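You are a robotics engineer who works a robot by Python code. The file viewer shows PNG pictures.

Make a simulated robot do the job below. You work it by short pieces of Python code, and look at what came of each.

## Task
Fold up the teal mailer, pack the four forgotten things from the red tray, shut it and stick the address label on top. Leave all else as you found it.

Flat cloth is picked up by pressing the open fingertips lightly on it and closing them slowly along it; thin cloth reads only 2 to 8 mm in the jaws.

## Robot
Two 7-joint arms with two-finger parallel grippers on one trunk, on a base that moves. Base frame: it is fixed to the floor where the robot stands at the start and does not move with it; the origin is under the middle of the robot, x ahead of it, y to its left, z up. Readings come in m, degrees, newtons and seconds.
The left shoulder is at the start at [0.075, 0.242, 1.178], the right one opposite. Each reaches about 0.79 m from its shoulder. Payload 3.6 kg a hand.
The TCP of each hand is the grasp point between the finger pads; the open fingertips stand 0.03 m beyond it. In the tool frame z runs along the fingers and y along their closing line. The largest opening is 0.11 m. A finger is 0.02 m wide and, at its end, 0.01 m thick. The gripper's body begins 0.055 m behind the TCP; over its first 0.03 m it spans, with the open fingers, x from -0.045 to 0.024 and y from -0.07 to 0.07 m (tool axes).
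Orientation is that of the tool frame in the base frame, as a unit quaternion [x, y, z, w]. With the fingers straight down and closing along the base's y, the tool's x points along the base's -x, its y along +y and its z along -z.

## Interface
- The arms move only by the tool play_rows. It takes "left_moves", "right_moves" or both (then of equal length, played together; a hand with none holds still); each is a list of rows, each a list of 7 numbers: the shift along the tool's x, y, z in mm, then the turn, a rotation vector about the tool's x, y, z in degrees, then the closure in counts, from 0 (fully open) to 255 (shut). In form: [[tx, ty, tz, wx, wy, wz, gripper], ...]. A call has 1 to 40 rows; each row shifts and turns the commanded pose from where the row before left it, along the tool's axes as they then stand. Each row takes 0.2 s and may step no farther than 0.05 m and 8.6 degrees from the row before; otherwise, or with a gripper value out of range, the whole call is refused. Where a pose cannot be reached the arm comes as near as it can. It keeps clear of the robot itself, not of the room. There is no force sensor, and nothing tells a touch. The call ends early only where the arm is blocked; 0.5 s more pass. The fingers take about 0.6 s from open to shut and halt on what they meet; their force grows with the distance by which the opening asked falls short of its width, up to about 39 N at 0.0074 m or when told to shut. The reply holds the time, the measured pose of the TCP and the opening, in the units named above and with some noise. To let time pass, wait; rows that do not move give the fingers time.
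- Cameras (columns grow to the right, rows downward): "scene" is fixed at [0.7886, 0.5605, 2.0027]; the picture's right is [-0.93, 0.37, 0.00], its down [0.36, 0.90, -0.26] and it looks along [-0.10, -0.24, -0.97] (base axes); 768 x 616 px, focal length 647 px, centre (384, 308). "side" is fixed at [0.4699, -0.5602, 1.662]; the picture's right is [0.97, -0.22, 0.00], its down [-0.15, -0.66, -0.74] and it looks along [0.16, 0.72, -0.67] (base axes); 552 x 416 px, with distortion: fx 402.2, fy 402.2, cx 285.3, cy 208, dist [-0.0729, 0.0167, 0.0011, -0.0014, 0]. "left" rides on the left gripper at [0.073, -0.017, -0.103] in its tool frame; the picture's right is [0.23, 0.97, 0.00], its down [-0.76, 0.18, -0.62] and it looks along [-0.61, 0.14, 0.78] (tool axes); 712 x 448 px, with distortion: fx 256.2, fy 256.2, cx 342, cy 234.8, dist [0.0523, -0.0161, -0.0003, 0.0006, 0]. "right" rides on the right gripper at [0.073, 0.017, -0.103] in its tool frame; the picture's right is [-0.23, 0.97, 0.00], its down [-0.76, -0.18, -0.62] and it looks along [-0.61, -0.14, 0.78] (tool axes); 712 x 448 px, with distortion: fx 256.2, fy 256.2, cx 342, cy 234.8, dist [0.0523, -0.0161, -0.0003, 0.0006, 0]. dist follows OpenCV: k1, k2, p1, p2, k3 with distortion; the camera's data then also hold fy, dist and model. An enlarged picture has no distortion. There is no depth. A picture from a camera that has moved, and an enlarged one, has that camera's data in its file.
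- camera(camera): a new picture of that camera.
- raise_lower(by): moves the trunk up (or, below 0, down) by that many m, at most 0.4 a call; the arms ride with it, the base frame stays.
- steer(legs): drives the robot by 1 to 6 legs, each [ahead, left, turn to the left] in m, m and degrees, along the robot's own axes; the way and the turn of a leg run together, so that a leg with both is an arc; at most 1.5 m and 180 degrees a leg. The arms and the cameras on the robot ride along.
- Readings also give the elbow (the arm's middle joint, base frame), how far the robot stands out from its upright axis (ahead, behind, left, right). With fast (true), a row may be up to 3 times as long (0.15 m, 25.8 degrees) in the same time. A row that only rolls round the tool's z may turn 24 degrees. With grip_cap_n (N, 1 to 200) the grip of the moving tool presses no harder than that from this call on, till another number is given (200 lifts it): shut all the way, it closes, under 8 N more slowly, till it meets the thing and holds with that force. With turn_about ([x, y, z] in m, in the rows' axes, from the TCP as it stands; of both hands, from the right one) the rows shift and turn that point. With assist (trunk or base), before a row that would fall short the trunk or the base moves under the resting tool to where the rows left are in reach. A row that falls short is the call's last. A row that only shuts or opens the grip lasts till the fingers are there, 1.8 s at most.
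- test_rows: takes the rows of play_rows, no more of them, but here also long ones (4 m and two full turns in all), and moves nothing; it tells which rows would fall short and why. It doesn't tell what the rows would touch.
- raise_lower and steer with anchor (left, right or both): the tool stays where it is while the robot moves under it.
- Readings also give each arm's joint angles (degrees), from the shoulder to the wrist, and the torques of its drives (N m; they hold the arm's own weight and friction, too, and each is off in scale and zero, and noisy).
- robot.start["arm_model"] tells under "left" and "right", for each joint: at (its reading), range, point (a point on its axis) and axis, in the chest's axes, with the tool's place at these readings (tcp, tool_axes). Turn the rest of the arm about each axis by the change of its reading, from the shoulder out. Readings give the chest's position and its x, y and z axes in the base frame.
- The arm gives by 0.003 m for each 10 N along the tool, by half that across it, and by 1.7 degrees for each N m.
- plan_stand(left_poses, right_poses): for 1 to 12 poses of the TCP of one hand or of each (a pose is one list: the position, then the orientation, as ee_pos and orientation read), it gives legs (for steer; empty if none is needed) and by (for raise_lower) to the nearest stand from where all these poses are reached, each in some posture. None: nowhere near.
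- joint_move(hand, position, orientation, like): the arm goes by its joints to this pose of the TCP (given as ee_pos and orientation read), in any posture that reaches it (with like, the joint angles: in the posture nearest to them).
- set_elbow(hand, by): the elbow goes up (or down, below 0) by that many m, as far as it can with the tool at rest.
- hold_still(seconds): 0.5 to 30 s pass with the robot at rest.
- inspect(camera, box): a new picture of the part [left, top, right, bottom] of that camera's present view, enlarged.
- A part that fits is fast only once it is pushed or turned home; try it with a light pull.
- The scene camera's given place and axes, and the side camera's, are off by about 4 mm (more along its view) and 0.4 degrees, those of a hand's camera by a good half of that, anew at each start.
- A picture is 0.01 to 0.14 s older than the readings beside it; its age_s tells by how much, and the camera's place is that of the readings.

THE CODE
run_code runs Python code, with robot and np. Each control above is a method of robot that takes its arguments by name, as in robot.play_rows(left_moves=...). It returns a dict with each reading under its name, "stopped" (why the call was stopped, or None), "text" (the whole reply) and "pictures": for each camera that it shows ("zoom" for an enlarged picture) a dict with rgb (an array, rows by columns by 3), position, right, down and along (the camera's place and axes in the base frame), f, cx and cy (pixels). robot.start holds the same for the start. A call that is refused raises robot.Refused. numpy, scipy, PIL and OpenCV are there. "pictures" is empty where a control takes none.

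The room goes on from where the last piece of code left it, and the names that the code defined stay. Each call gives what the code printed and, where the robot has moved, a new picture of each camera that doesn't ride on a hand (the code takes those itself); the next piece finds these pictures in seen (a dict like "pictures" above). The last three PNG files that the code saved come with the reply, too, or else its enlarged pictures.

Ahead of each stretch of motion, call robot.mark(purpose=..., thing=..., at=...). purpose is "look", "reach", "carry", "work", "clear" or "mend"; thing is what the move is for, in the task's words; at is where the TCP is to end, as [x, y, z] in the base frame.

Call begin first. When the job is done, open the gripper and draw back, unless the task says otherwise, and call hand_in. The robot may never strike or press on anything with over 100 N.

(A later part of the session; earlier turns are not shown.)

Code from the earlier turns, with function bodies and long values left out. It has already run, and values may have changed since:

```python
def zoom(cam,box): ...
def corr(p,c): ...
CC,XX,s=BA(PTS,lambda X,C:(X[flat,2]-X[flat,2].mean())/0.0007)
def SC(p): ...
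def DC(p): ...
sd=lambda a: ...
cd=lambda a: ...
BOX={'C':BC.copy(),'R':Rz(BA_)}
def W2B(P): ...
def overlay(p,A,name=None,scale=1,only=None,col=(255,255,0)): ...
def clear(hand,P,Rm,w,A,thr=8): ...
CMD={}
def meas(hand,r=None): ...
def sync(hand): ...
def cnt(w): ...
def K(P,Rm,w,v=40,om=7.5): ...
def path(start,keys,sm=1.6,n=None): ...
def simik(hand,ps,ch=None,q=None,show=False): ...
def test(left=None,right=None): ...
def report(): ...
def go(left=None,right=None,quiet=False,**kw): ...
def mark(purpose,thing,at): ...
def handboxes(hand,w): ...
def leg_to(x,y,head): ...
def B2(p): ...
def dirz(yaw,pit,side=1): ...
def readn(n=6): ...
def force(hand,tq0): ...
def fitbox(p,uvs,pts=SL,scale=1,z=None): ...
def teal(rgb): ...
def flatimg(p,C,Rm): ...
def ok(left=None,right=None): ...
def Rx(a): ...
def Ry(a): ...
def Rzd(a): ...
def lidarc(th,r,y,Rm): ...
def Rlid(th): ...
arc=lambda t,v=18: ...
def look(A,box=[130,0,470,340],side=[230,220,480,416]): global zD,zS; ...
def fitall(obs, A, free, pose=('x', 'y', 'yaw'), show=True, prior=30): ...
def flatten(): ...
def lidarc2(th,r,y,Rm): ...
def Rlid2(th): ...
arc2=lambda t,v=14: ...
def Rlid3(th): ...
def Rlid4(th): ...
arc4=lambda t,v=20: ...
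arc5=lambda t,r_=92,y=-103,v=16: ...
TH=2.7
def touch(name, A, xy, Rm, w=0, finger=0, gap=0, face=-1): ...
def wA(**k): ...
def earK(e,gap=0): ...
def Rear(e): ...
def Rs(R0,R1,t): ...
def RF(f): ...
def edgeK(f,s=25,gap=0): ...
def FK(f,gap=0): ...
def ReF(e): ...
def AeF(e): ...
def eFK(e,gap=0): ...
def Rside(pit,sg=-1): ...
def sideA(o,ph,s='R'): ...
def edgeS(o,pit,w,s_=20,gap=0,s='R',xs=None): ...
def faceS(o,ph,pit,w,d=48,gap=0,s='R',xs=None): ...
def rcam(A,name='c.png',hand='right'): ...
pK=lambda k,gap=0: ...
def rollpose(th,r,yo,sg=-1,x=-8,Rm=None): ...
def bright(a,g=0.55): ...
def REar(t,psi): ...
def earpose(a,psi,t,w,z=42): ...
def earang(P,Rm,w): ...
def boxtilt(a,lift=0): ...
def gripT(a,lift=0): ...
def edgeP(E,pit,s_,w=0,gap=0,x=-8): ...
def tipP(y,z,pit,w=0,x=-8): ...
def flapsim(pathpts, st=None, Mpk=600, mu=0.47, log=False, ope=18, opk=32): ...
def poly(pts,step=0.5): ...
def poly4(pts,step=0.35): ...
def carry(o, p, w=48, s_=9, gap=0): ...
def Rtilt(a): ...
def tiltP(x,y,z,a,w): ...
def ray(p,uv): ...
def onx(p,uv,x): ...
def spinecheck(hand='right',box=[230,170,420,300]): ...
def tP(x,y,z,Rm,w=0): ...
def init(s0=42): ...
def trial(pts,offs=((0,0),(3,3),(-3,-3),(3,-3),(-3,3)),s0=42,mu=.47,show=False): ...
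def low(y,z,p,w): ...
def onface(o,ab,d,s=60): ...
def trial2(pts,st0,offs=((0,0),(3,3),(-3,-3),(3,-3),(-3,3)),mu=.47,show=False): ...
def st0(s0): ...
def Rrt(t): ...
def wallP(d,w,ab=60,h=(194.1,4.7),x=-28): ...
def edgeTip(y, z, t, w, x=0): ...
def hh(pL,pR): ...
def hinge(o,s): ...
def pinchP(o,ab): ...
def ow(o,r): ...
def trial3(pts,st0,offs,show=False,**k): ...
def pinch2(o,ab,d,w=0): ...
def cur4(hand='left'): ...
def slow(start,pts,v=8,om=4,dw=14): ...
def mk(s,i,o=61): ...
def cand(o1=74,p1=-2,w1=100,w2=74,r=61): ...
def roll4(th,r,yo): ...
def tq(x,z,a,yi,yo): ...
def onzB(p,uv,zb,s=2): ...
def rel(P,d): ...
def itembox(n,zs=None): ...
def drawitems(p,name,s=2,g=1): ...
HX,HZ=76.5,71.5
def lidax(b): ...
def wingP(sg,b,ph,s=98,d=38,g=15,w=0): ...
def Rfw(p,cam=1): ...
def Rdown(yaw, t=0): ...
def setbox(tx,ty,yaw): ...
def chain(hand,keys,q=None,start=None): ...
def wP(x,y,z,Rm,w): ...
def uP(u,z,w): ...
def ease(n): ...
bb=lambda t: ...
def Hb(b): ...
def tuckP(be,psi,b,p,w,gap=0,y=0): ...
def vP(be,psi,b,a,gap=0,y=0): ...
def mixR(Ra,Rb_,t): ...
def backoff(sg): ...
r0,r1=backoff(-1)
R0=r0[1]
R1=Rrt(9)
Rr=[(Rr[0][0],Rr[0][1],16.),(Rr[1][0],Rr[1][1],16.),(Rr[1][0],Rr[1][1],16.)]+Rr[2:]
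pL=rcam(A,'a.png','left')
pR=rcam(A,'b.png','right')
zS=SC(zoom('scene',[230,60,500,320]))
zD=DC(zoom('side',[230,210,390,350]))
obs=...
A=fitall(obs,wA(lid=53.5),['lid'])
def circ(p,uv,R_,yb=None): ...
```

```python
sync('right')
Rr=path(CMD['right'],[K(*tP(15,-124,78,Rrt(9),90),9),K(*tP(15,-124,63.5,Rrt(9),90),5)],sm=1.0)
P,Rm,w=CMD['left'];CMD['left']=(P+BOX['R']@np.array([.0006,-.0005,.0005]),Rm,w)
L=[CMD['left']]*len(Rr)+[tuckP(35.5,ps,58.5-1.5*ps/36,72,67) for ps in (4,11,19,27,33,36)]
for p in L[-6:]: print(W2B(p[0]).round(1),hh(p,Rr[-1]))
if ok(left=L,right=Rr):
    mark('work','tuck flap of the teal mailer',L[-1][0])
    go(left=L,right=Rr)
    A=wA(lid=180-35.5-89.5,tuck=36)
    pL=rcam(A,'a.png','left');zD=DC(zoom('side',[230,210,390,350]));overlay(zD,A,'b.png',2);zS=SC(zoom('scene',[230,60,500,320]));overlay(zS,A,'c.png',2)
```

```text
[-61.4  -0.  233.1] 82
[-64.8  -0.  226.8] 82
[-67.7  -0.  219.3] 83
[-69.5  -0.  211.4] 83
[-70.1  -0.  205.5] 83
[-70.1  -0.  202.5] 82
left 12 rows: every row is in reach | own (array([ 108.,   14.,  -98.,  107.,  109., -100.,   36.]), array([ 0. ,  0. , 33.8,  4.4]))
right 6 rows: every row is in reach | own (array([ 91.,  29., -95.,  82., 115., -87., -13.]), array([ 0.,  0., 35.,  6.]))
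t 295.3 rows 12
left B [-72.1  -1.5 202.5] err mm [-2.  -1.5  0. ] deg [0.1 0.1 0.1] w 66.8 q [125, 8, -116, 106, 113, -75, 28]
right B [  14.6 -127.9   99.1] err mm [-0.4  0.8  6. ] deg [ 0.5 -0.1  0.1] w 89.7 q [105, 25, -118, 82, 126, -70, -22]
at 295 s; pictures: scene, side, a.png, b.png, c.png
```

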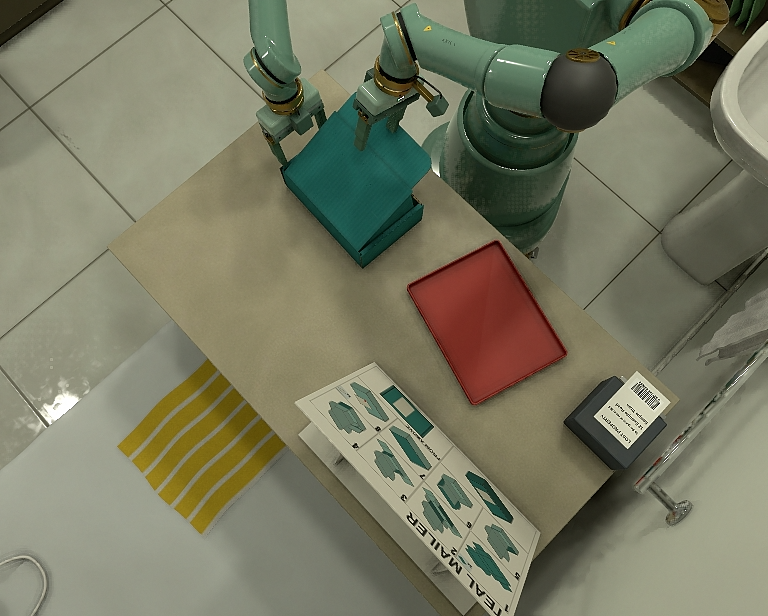

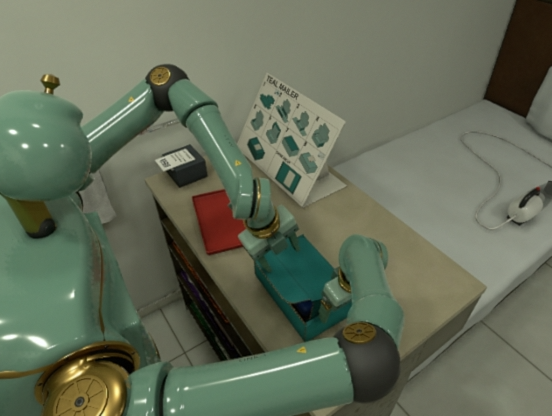

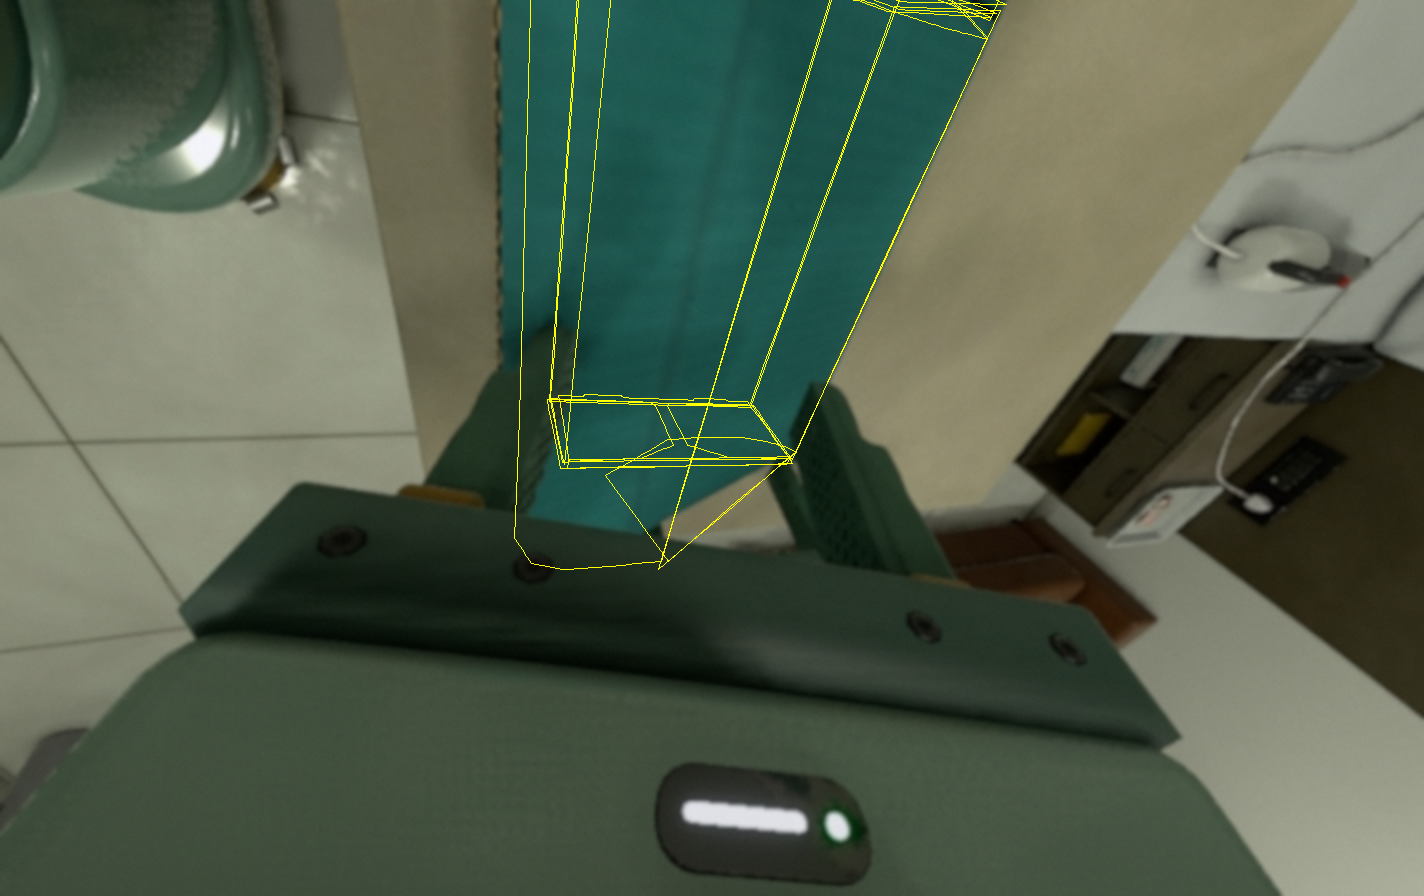

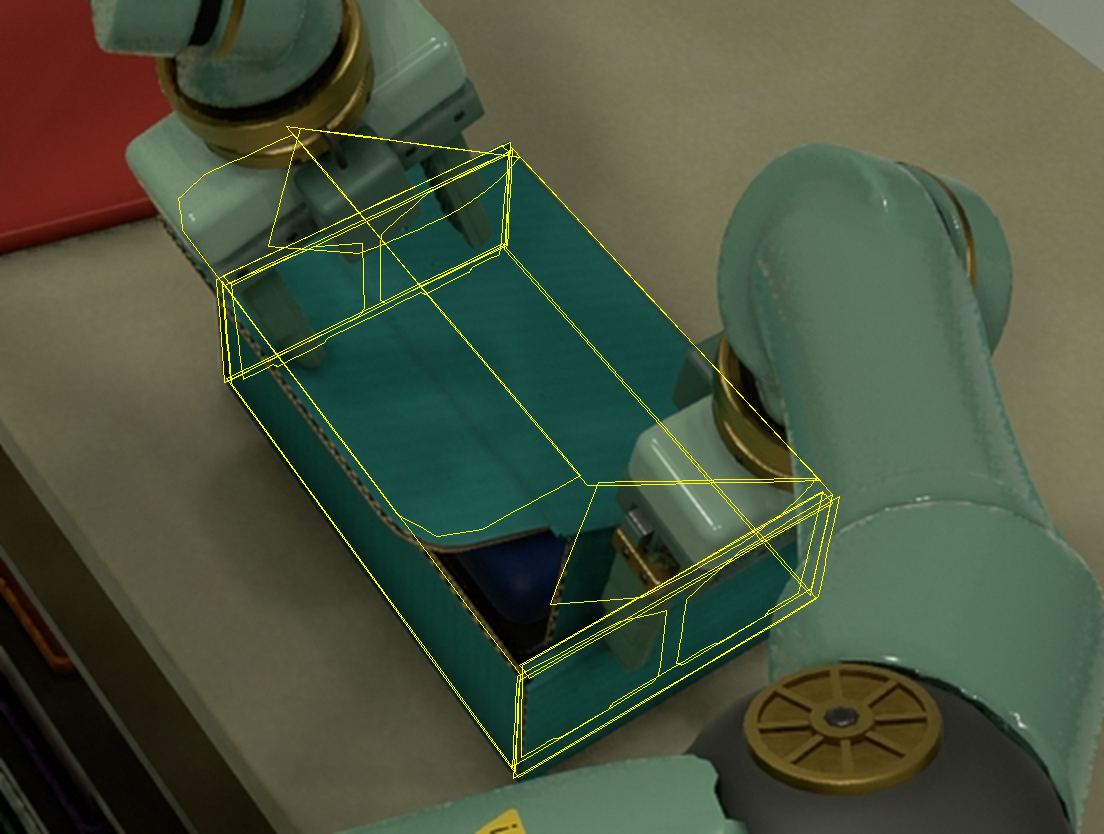

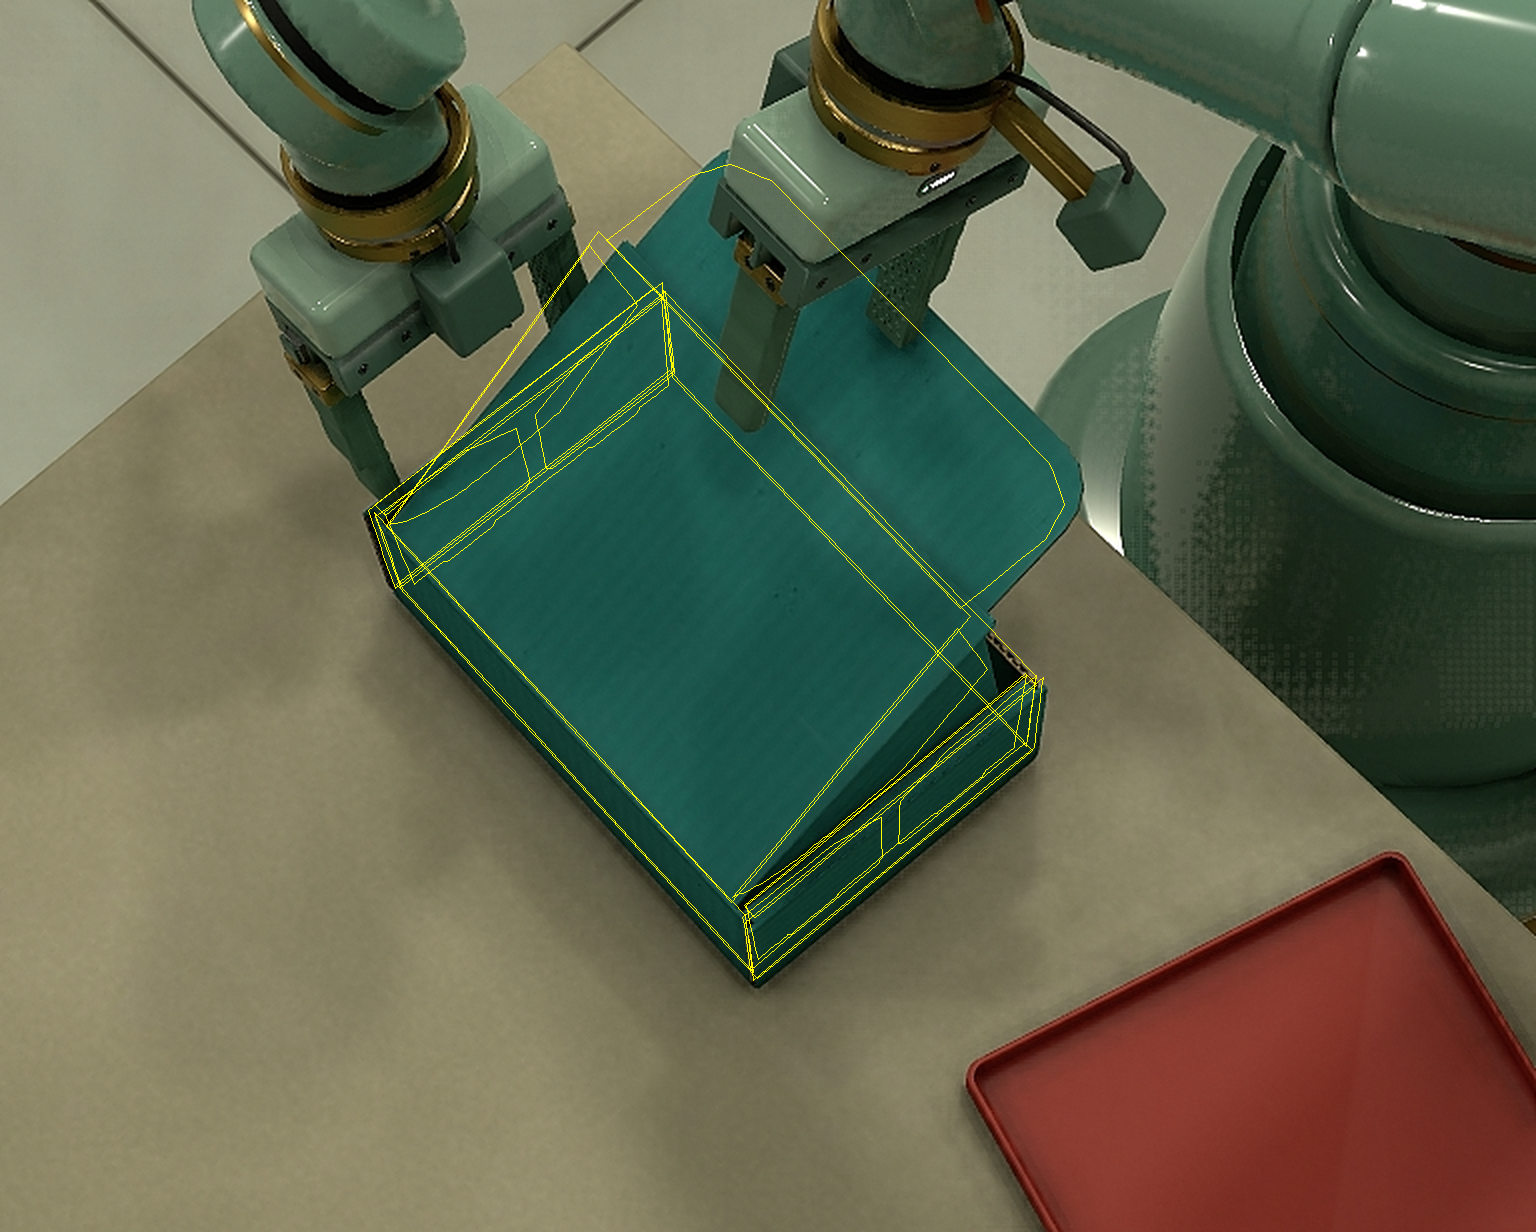

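```python
def fitlid(obs,A0):
    return fitall(obs,A0,['lid','tuck'],pose=())
obs=[(zS,2,'lid',(297.5,-107,-2.7),(625,242)),(zS,2,'lid',(297.5,107,-2.7),(994,620)),(zD,2,'tuck',(297.5,-102,-1.3),(550,529)),(zD,2,'tuck',(355,-96,-1.3),(440,550)),(zS,2,'tuck',(355,96,-2.7),(1082,478))]
A=fitlid(obs,wA(lid=62,tuck=10));print('beta',180-89.5-A['lid'])
def fiP(be,psi,bi,p,w,gap=0,y=0):
    t=be-psi;dr=np.array([-cd(t),sd(t)]);nt=np.array([sd(t),cd(t)]);c=np.array([sd(p),cd(p)])
    Fi=Hb(be)+bi*dr+(TH+gap+max(0,10*cd(p-t)))*nt;T_=Fi+w/2*c
    return tP(T_[0],y,T_[1],Rfw(p),w)
def ricl(be,pose):
    P,Rm,w=pose;q=W2B(P+Rm@np.array([0,w/2,30])/1000);return round((q[0]-HX)*sd(be)+(q[2]-HZ)*cd(be)-TH,1)
from scipy.optimize import brentq
def wallb(t,Ex=-78.5): return brentq(lambda b:(Hb(b)[1]-71)-(Hb(b)[0]-Ex)*np.tan(np.radians(-t)),-2,16)
P,Rm,w=CMD['left'];Fi=W2B(P+Rm@np.array([0,-w/2,30])/1000);print('Fi',Fi)
AB=[(22,10,46,70,70),(16,10,47,68,74),(10,10,47.5,66,78),(5,10,48,64,82),(1.5,10,48,62,86)]
for t,bi,w in ((-12,48,88),(-19,48.5,90),(-26,49,92),(-33,50,94),(-40,50.5,96),(-47,51,98),(-52,51.5,99),(-55,52,100)):
    be=wallb(t);AB.append((be,be-t,bi,61,w))
L=[fiP(*a) for a in AB]
Rr=[(rel(CMD['right'][0],(0,0,-d)),)+CMD['right'][1:] for d in (1.5,3)]
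for a,p in zip(AB,L): print(np.round(a,1),W2B(p[0]).round(),'rear gap',ricl(a[0],p),hh(p,Rr[-1]))
print(ok(left=L,right=Rr))
```

```text
pose {} {'K': 89.5, 'wR': 90.0, 'lid': 65.1, 'eKL': 90.0, 'eKR': 90.0, 'F': 89.5, 'eFL': 90.0, 'eFR': 90.0, 'oR': 90.0, 'sR': 88.0, 'iR': 92.0, 'oL': 90.0, 'sL': 88.0, 'iL': 92.0, 'wL': 90.0, 'tuck': 2.9} T [0.163  0.2692 0.803 ] yaw 19.6 
res [[2.0, -0.0], [-1.0, 0.0], [-2.0, -2.0], [-23.0, -3.0], [-0.0, 10.0]]
beta 25.36722678351937
Fi [-92.7211  -0.     163.6077]
[22 10 46 70 70] [-83.   0. 185.] rear gap 44.0 88
[16 10 47 68 74] [-90.   0. 167.] rear gap 42.0 89
[10.  10.  47.5 66.  78. ] [-95.  -0. 147.] rear gap 39.3 88
[ 5 10 48 64 82] [-97.   0. 132.] rear gap 37.4 89
[ 1.5 10.  48.  62.  86. ] [-97.   0. 121.] rear gap 37.3 90
[ 0.3 12.3 48.  61.  88. ] [-97.  -0. 115.] rear gap 35.6 91
[ 0.5 19.5 48.5 61.  90. ] [-95.  -0. 109.] rear gap 29.6 92
[ 0.8 26.8 49.  61.  92. ] [-93.   0. 104.] rear gap 23.8 92
[ 1.2 34.2 50.  61.  94. ] [-90.  -0.  99.] rear gap 18.7 90
[ 1.6 41.6 50.5 61.  96. ] [-86.   0.  95.] rear gap 14.7 87
[ 2.1 49.1 51.  61.  98. ] [-81.   0.  92.] rear gap 11.1 84
[ 2.6 54.6 51.5 61.  99. ] [-78.  -0.  90.] rear gap 8.7 82
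[  2.9  57.9  52.   61.  100. ] [-76.   0.  89.] rear gap 7.6 81
left 13 rows: every row is in reach | own (array([  89.,   13., -103.,  109.,   79., -103.,   46.]), array([ 0. ,  0. , 29.2,  7.3]))
right 2 rows: every row is in reach | own (array([  98.,   27., -107.,   81.,  120.,  -77.,  -17.]), array([ 0. ,  0. , 34.9,  5.5]))
True
at 295 s; pictures: scene, side
```

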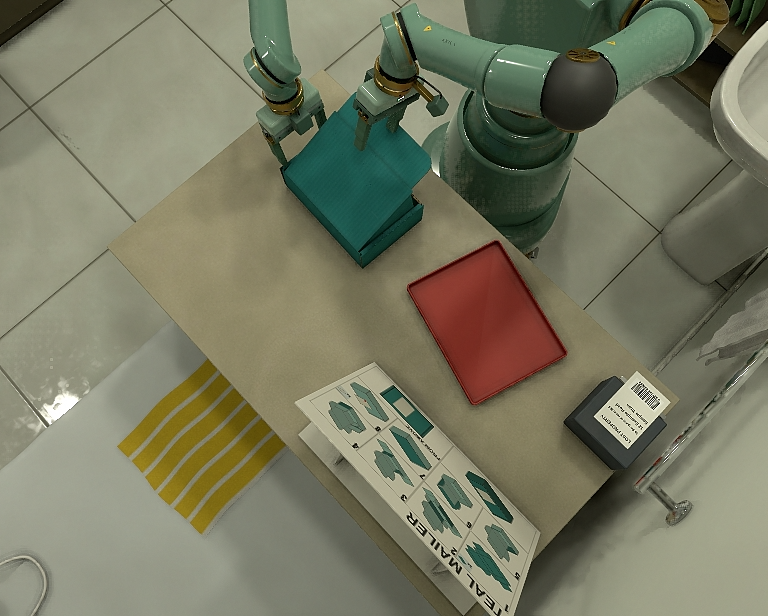

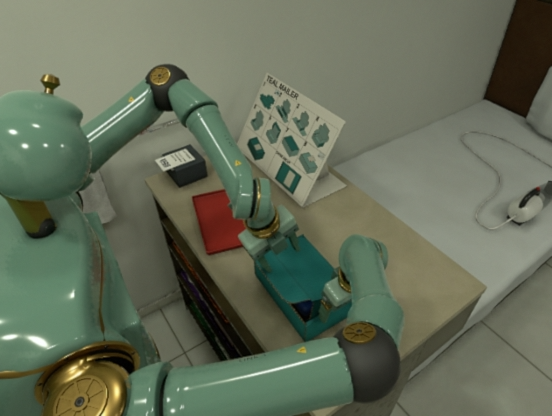

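```python
L=[(CMD['left'][0]+(L[0][0]-CMD['left'][0])*.4,mixR(CMD['left'][1],L[0][1],.4),68.)]+L
mark('work','tuck flap of the teal mailer',L[-1][0])
go(left=L,right=Rr)
A=wA(lid=180-3-89.5,tuck=57)
pL=rcam(A,'a.png','left');zD=DC(zoom('side',[230,210,390,350]));overlay(zD,A,'b.png',2);pR=rcam(A,'c.png','right')
```

```text
t 298.6 rows 14
left B [-80.4  -0.5  90.6] err mm [-4.8 -0.5  2. ] deg [-0.1  1.   0.2] w 100.3 q [114, 1, -128, 110, 82, -71, 51]
right B [  14.7 -128.5   99.6] err mm [-0.3  0.2  9.5] deg [ 0.6 -0.1  0.2] w 89.7 q [105, 25, -117, 82, 126, -70, -22]
at 299 s; pictures: scene, side, a.png, b.png, c.png
```

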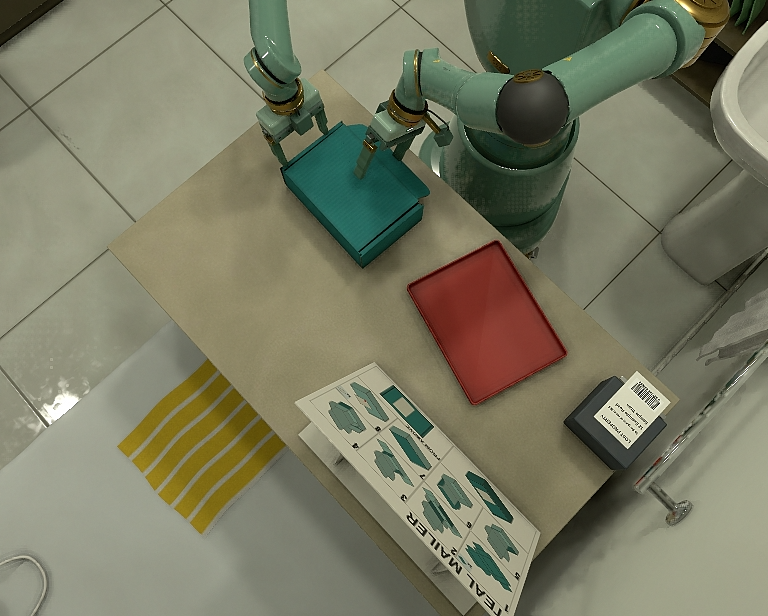

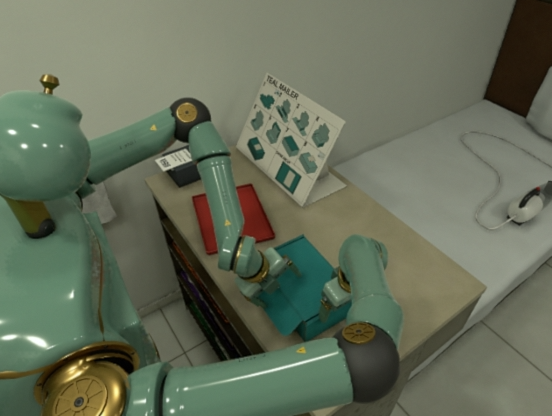

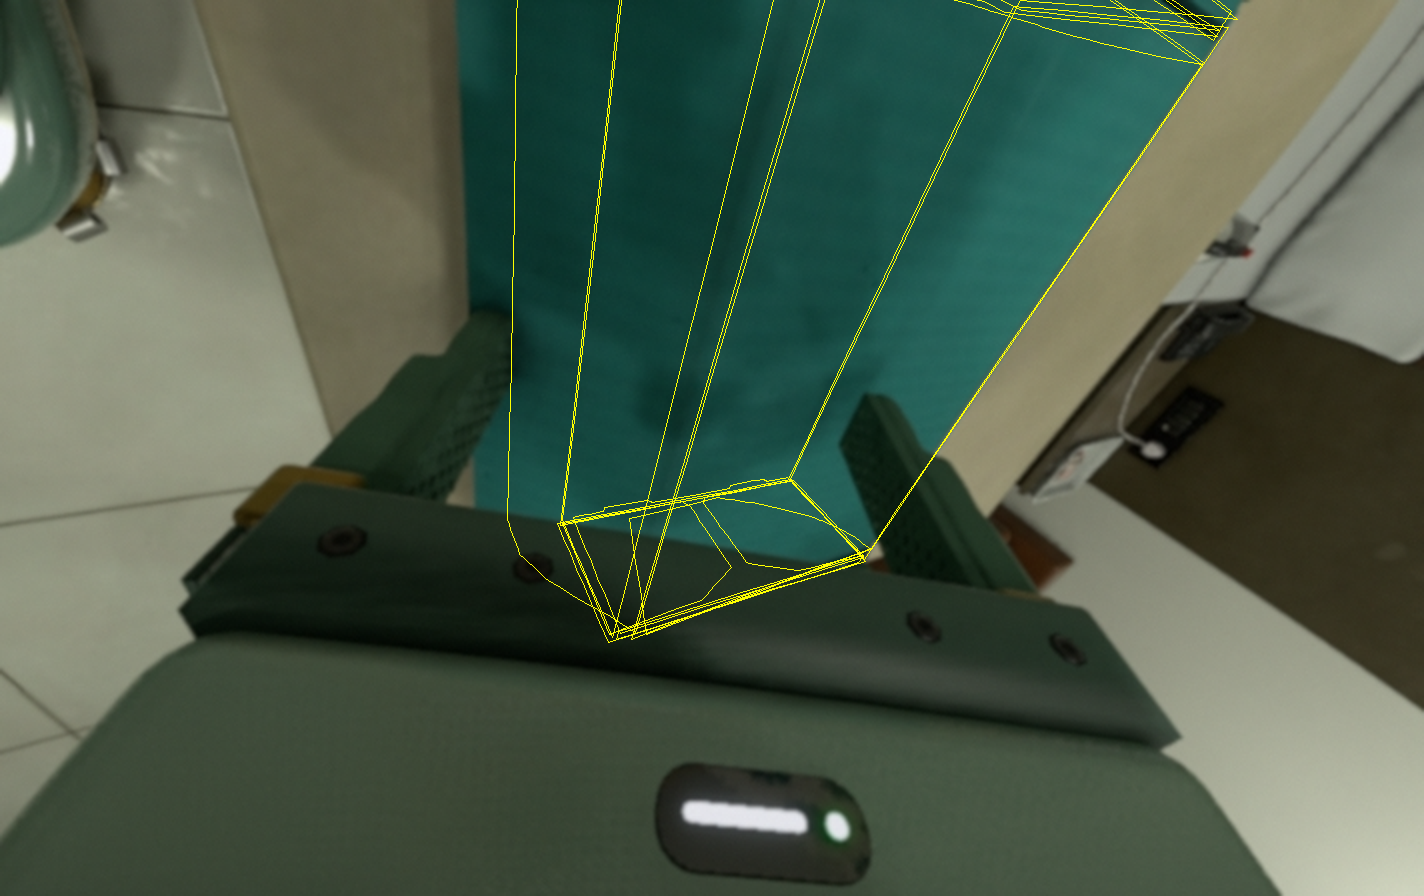

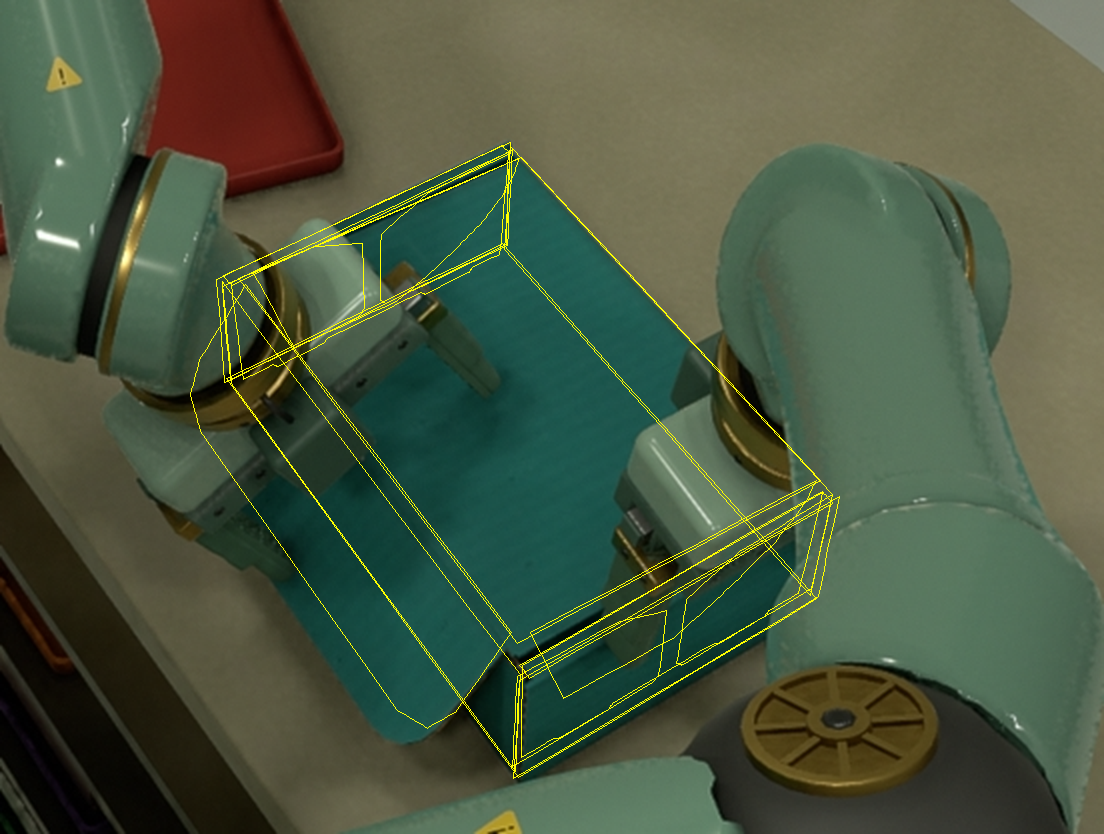

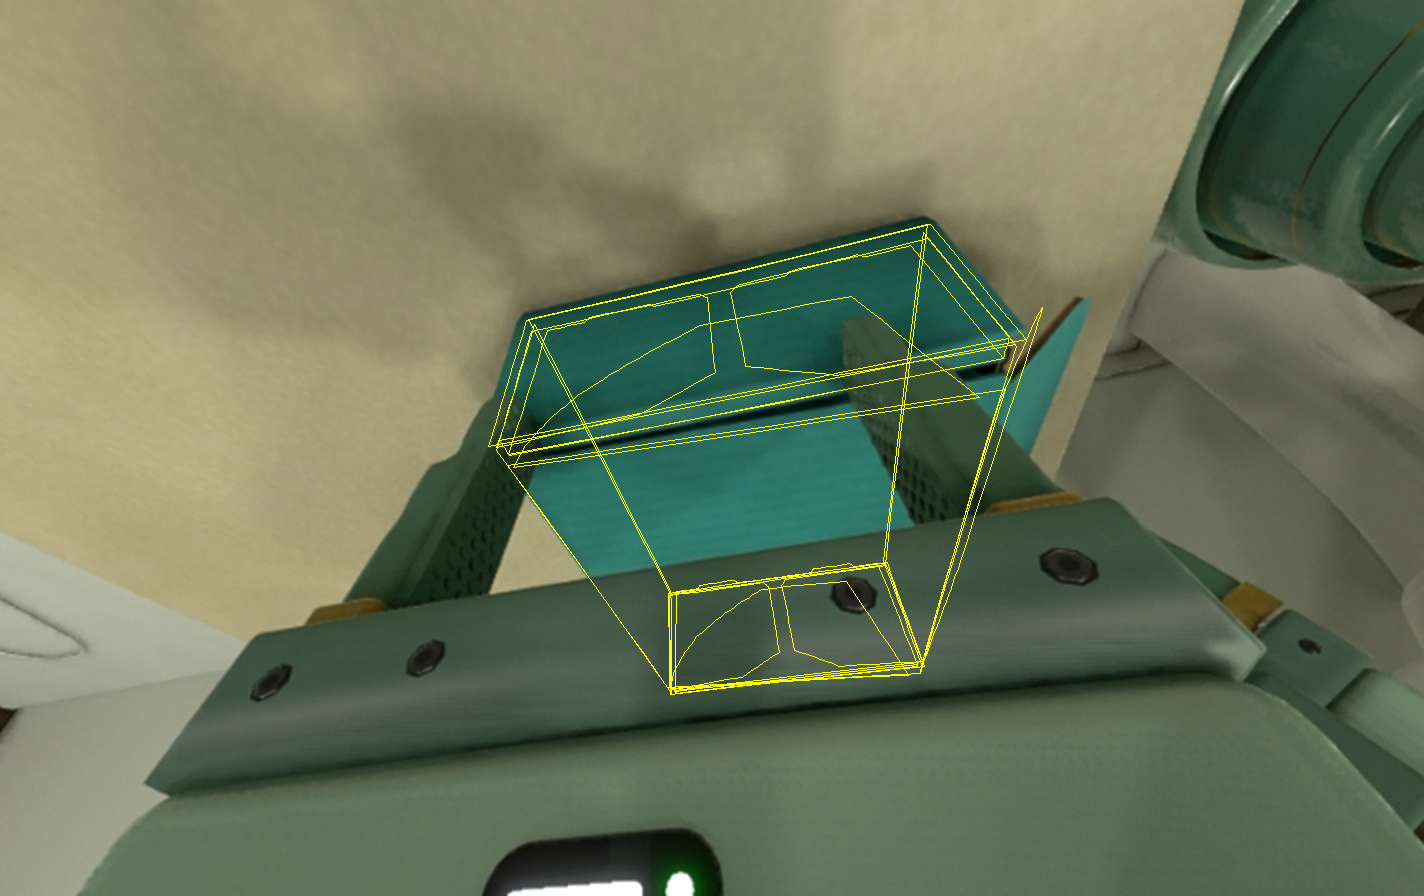

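```python
obs=[(zD,2,'tuck',(355,-96,-2.7),(398,744)),(pR,2,'tuck',(355,-96,-1.3),(1082,298)),(pR,2,'tuck',(297.5,-102,-1.3),(1013,374)),(zD,2,'tuck',(297.5,-102,-1.3),(505,648))]
A=fitlid(obs,A);print('beta',180-89.5-A['lid'])
CC1=[(3.8,60,51,63,100),(5,63.5,50.5,65,100),(6.5,67,50,66,100),(8,70.5,50,67,100),(9.5,73.5,49.5,67,100),(10.5,75.5,49.5,67,100)]
L=[fiP(*a) for a in CC1]
for a,p in zip(CC1,L): print(a,W2B(p[0]).round(),W2B(p[0]+p[1]@np.array([0,-p[2]/2,30])/1000).round(1),'rear gap',ricl(a[0],p))
if ok(left=L):
    go(left=L)
    A=wA(lid=180-10-89.5,tuck=72)
    pL=rcam(A,'a.png','left');zD=DC(zoom('side',[230,210,390,350]));overlay(zD,A,'b.png',2);pR=rcam(A,'c.png','right')
```

```text
pose {} {'K': 89.5, 'wR': 90.0, 'lid': 92.0, 'eKL': 90.0, 'eKR': 90.0, 'F': 89.5, 'eFL': 90.0, 'eFR': 90.0, 'oR': 90.0, 'sR': 88.0, 'iR': 92.0, 'oL': 90.0, 'sL': 88.0, 'iL': 92.0, 'wL': 90.0, 'tuck': 37.3} T [0.163  0.2692 0.803 ] yaw 19.6 
res [[1.0, -0.0], [0.0, -0.0], [-27.0, 6.0], [4.0, 1.0]]
beta -1.5170799420140781
(3.8, 60, 51, 63, 100) [-72.   0.  90.] [-103.3    0.    40.5] rear gap 5.7
(5, 63.5, 50.5, 65, 100) [-68.   0.  91.] [-101.1    0.    42.9] rear gap 3.3
(6.5, 67, 50, 66, 100) [-66.   0.  94.] [-99.    0.   46.2] rear gap 3.1
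(8, 70.5, 50, 67, 100) [-63.   0.  96.] [-97.    0.   49.2] rear gap 2.6
(9.5, 73.5, 49.5, 67, 100) [-61.   0. 100.] [-95.1   0.   52.9] rear gap 4.3
(10.5, 75.5, 49.5, 67, 100) [-60.   0. 102.] [-93.9   0.   55. ] rear gap 5.2
left 6 rows: every row is in reach | own (array([  97.,   12., -107.,  104.,   88.,  -92.,   37.]), array([ 0. ,  0. , 23.7,  5. ]))
t 300.1 rows 6
left B [-64.8   0.8 103.7] err mm [-5.3  0.8  1.5] deg [ 0.2  0.6 -0.3] w 100.2 q [115, 3, -126, 105, 91, -68, 38]
right B [  14.6 -128.5   99.5] err mm [-0.4  0.2  9.4] deg [ 0.6 -0.1  0.2] w 89.7 q [105, 25, -118, 82, 126, -69, -22]
at 300 s; pictures: scene, side, a.png, b.png, c.png
```

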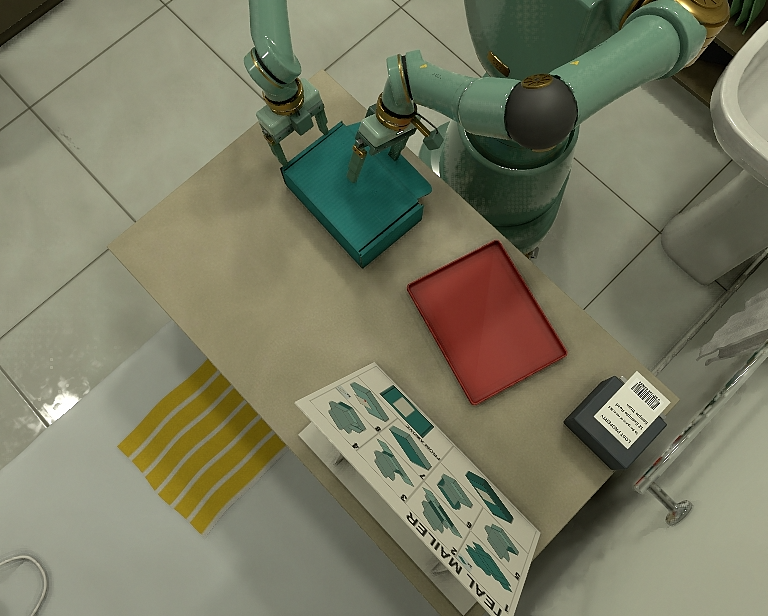

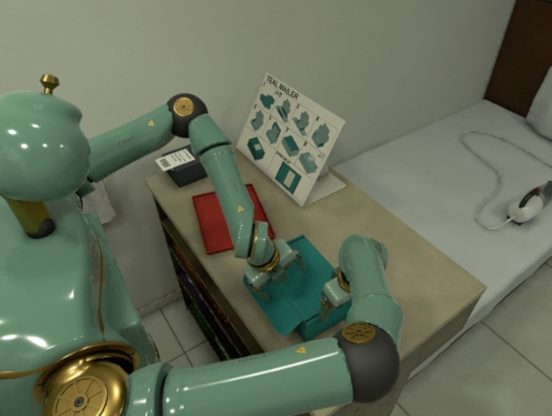

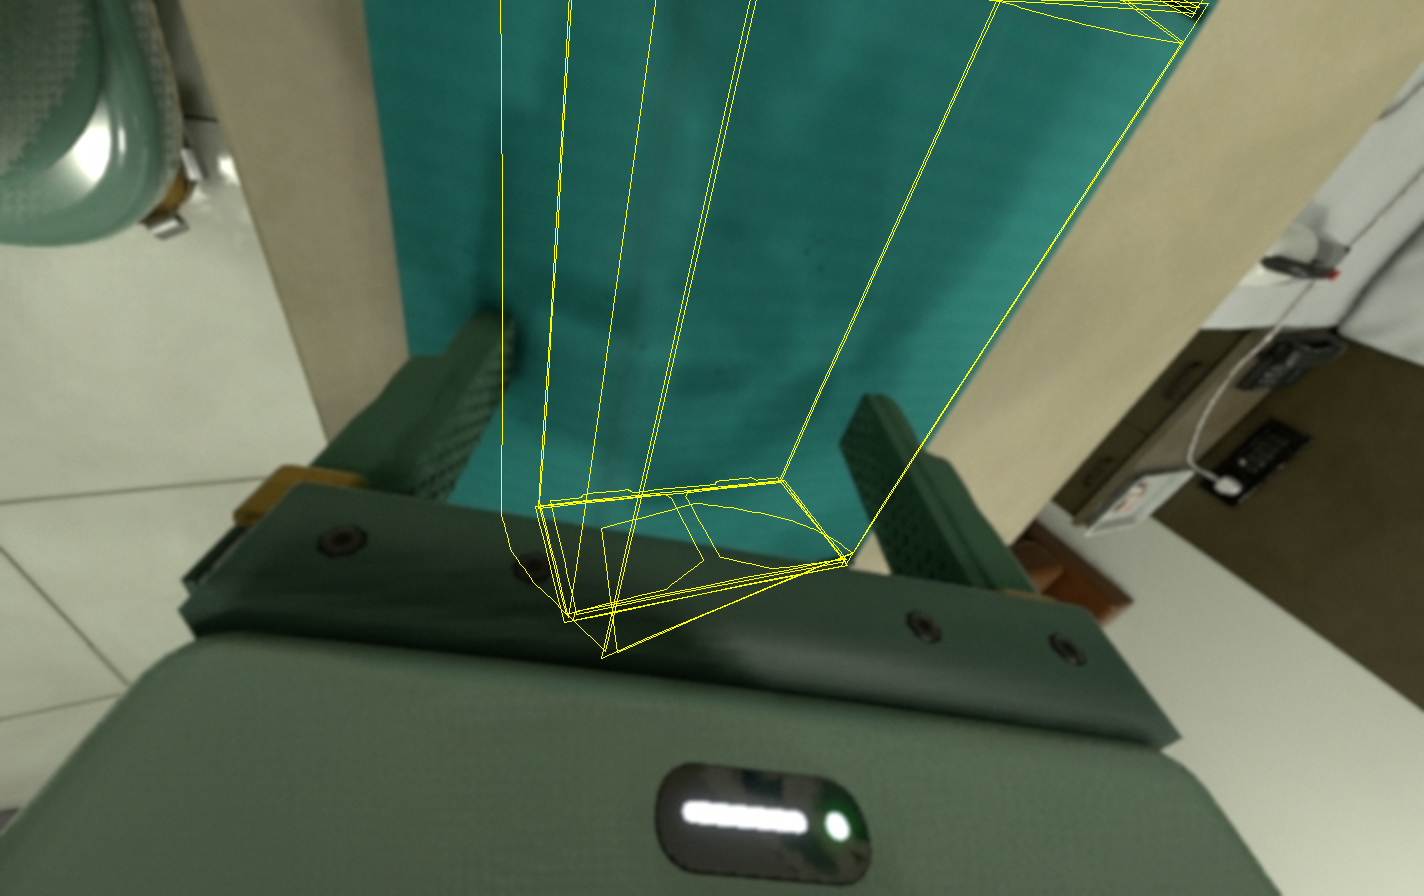

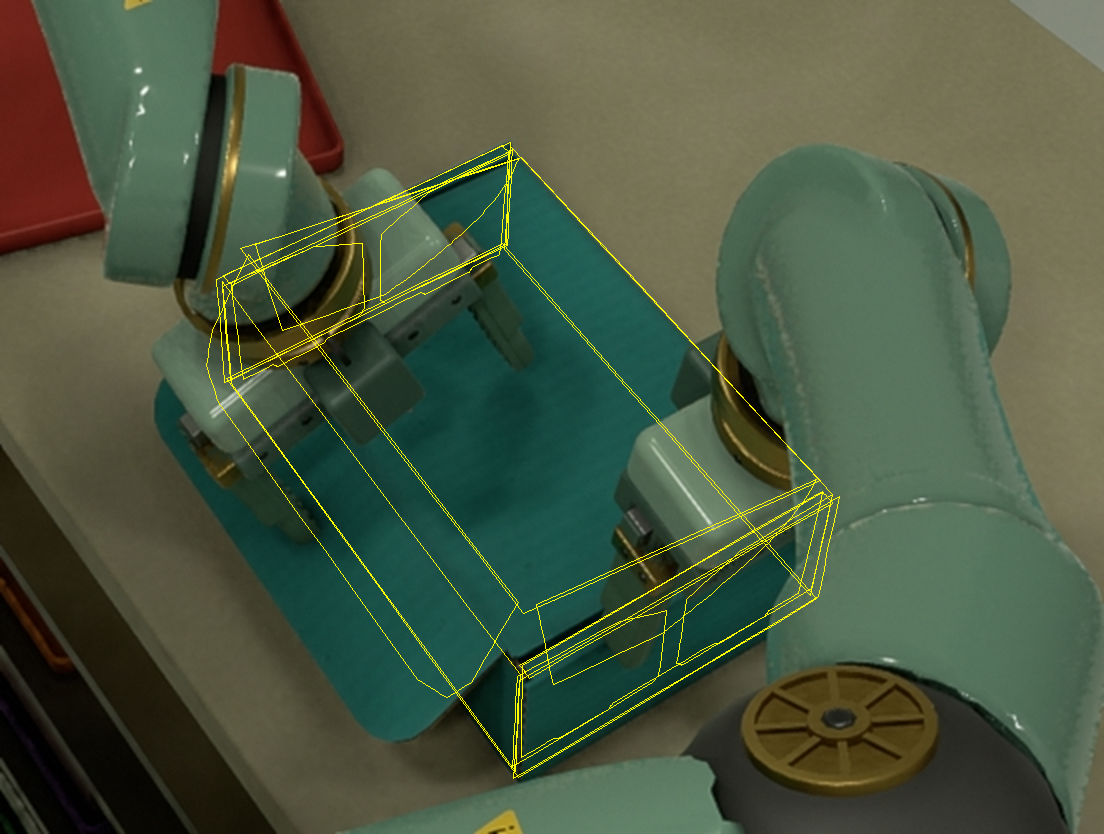

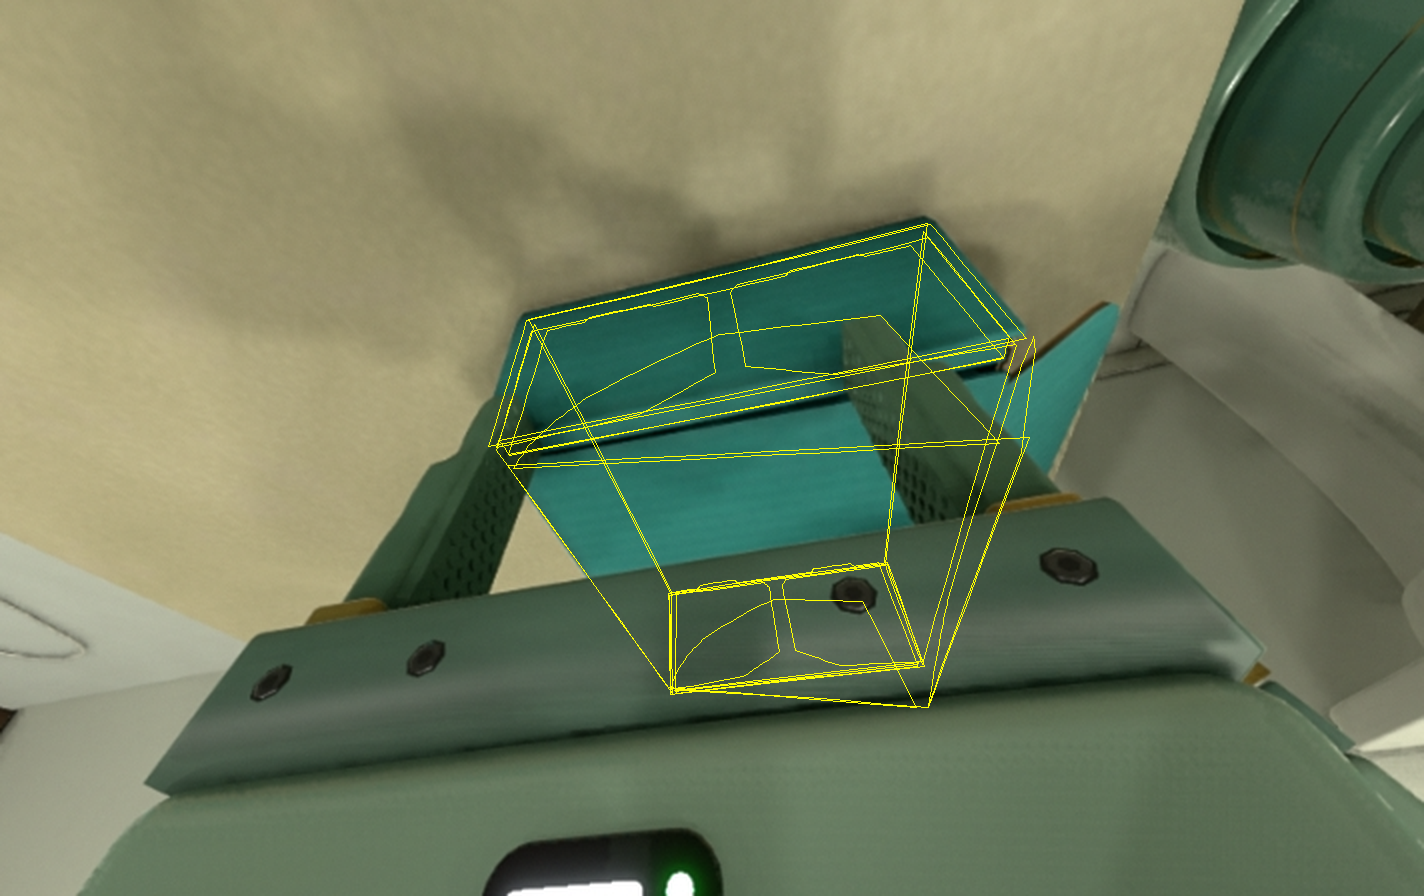

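```python
zr=corr(zoom('right',[440,120,580,250]),CC['R']);zr['rgb']=bright(zr['rgb'],.6)
obs=[(zD,2,'tuck',(355,-96,-2.7),(386,741)),(pR,2,'tuck',(355,-96,-1.3),(1112,302)),(zD,2,'tuck',(297.5,-102,-1.3),(505,651))]
A=fitlid(obs,wA(lid=91,tuck=30));print('beta',180-89.5-A['lid'])
overlay(zr,A,'a.png',2,only=['tuck','lid','F'])
zd=DC(zoom('side',[275,305,335,350]));zd['rgb']=bright(zd['rgb'],.5);overlay(zd,A,'b.png',2,only=['tuck','lid','F'])
zs=SC(zoom('scene',[385,170,445,235]));zs['rgb']=bright(zs['rgb'],.5);overlay(zs,A,'c.png',2,only=['tuck','lid','F'])
P,Rm=meas('left');print('Fi',W2B(P+Rm@np.array([0,-50,30])/1000),'Fo',W2B(P+Rm@np.array([0,-60,30])/1000))
```

```text
pose {} {'K': 89.5, 'wR': 90.0, 'lid': 92.8, 'eKL': 90.0, 'eKR': 90.0, 'F': 89.5, 'eFL': 90.0, 'eFR': 90.0, 'oR': 90.0, 'sR': 88.0, 'iR': 92.0, 'oL': 90.0, 'sL': 88.0, 'iL': 92.0, 'wL': 90.0, 'tuck': 26.5} T [0.163  0.2692 0.803 ] yaw 19.6 
res [[2.0, 0.0], [0.0, 1.0], [4.0, 1.0]]
beta -2.339597779171399
Fi [-99.64     1.0968  56.9351] Fo [-108.888     1.1527   53.131 ]
at 300 s; pictures: a.png, b.png, c.png
```

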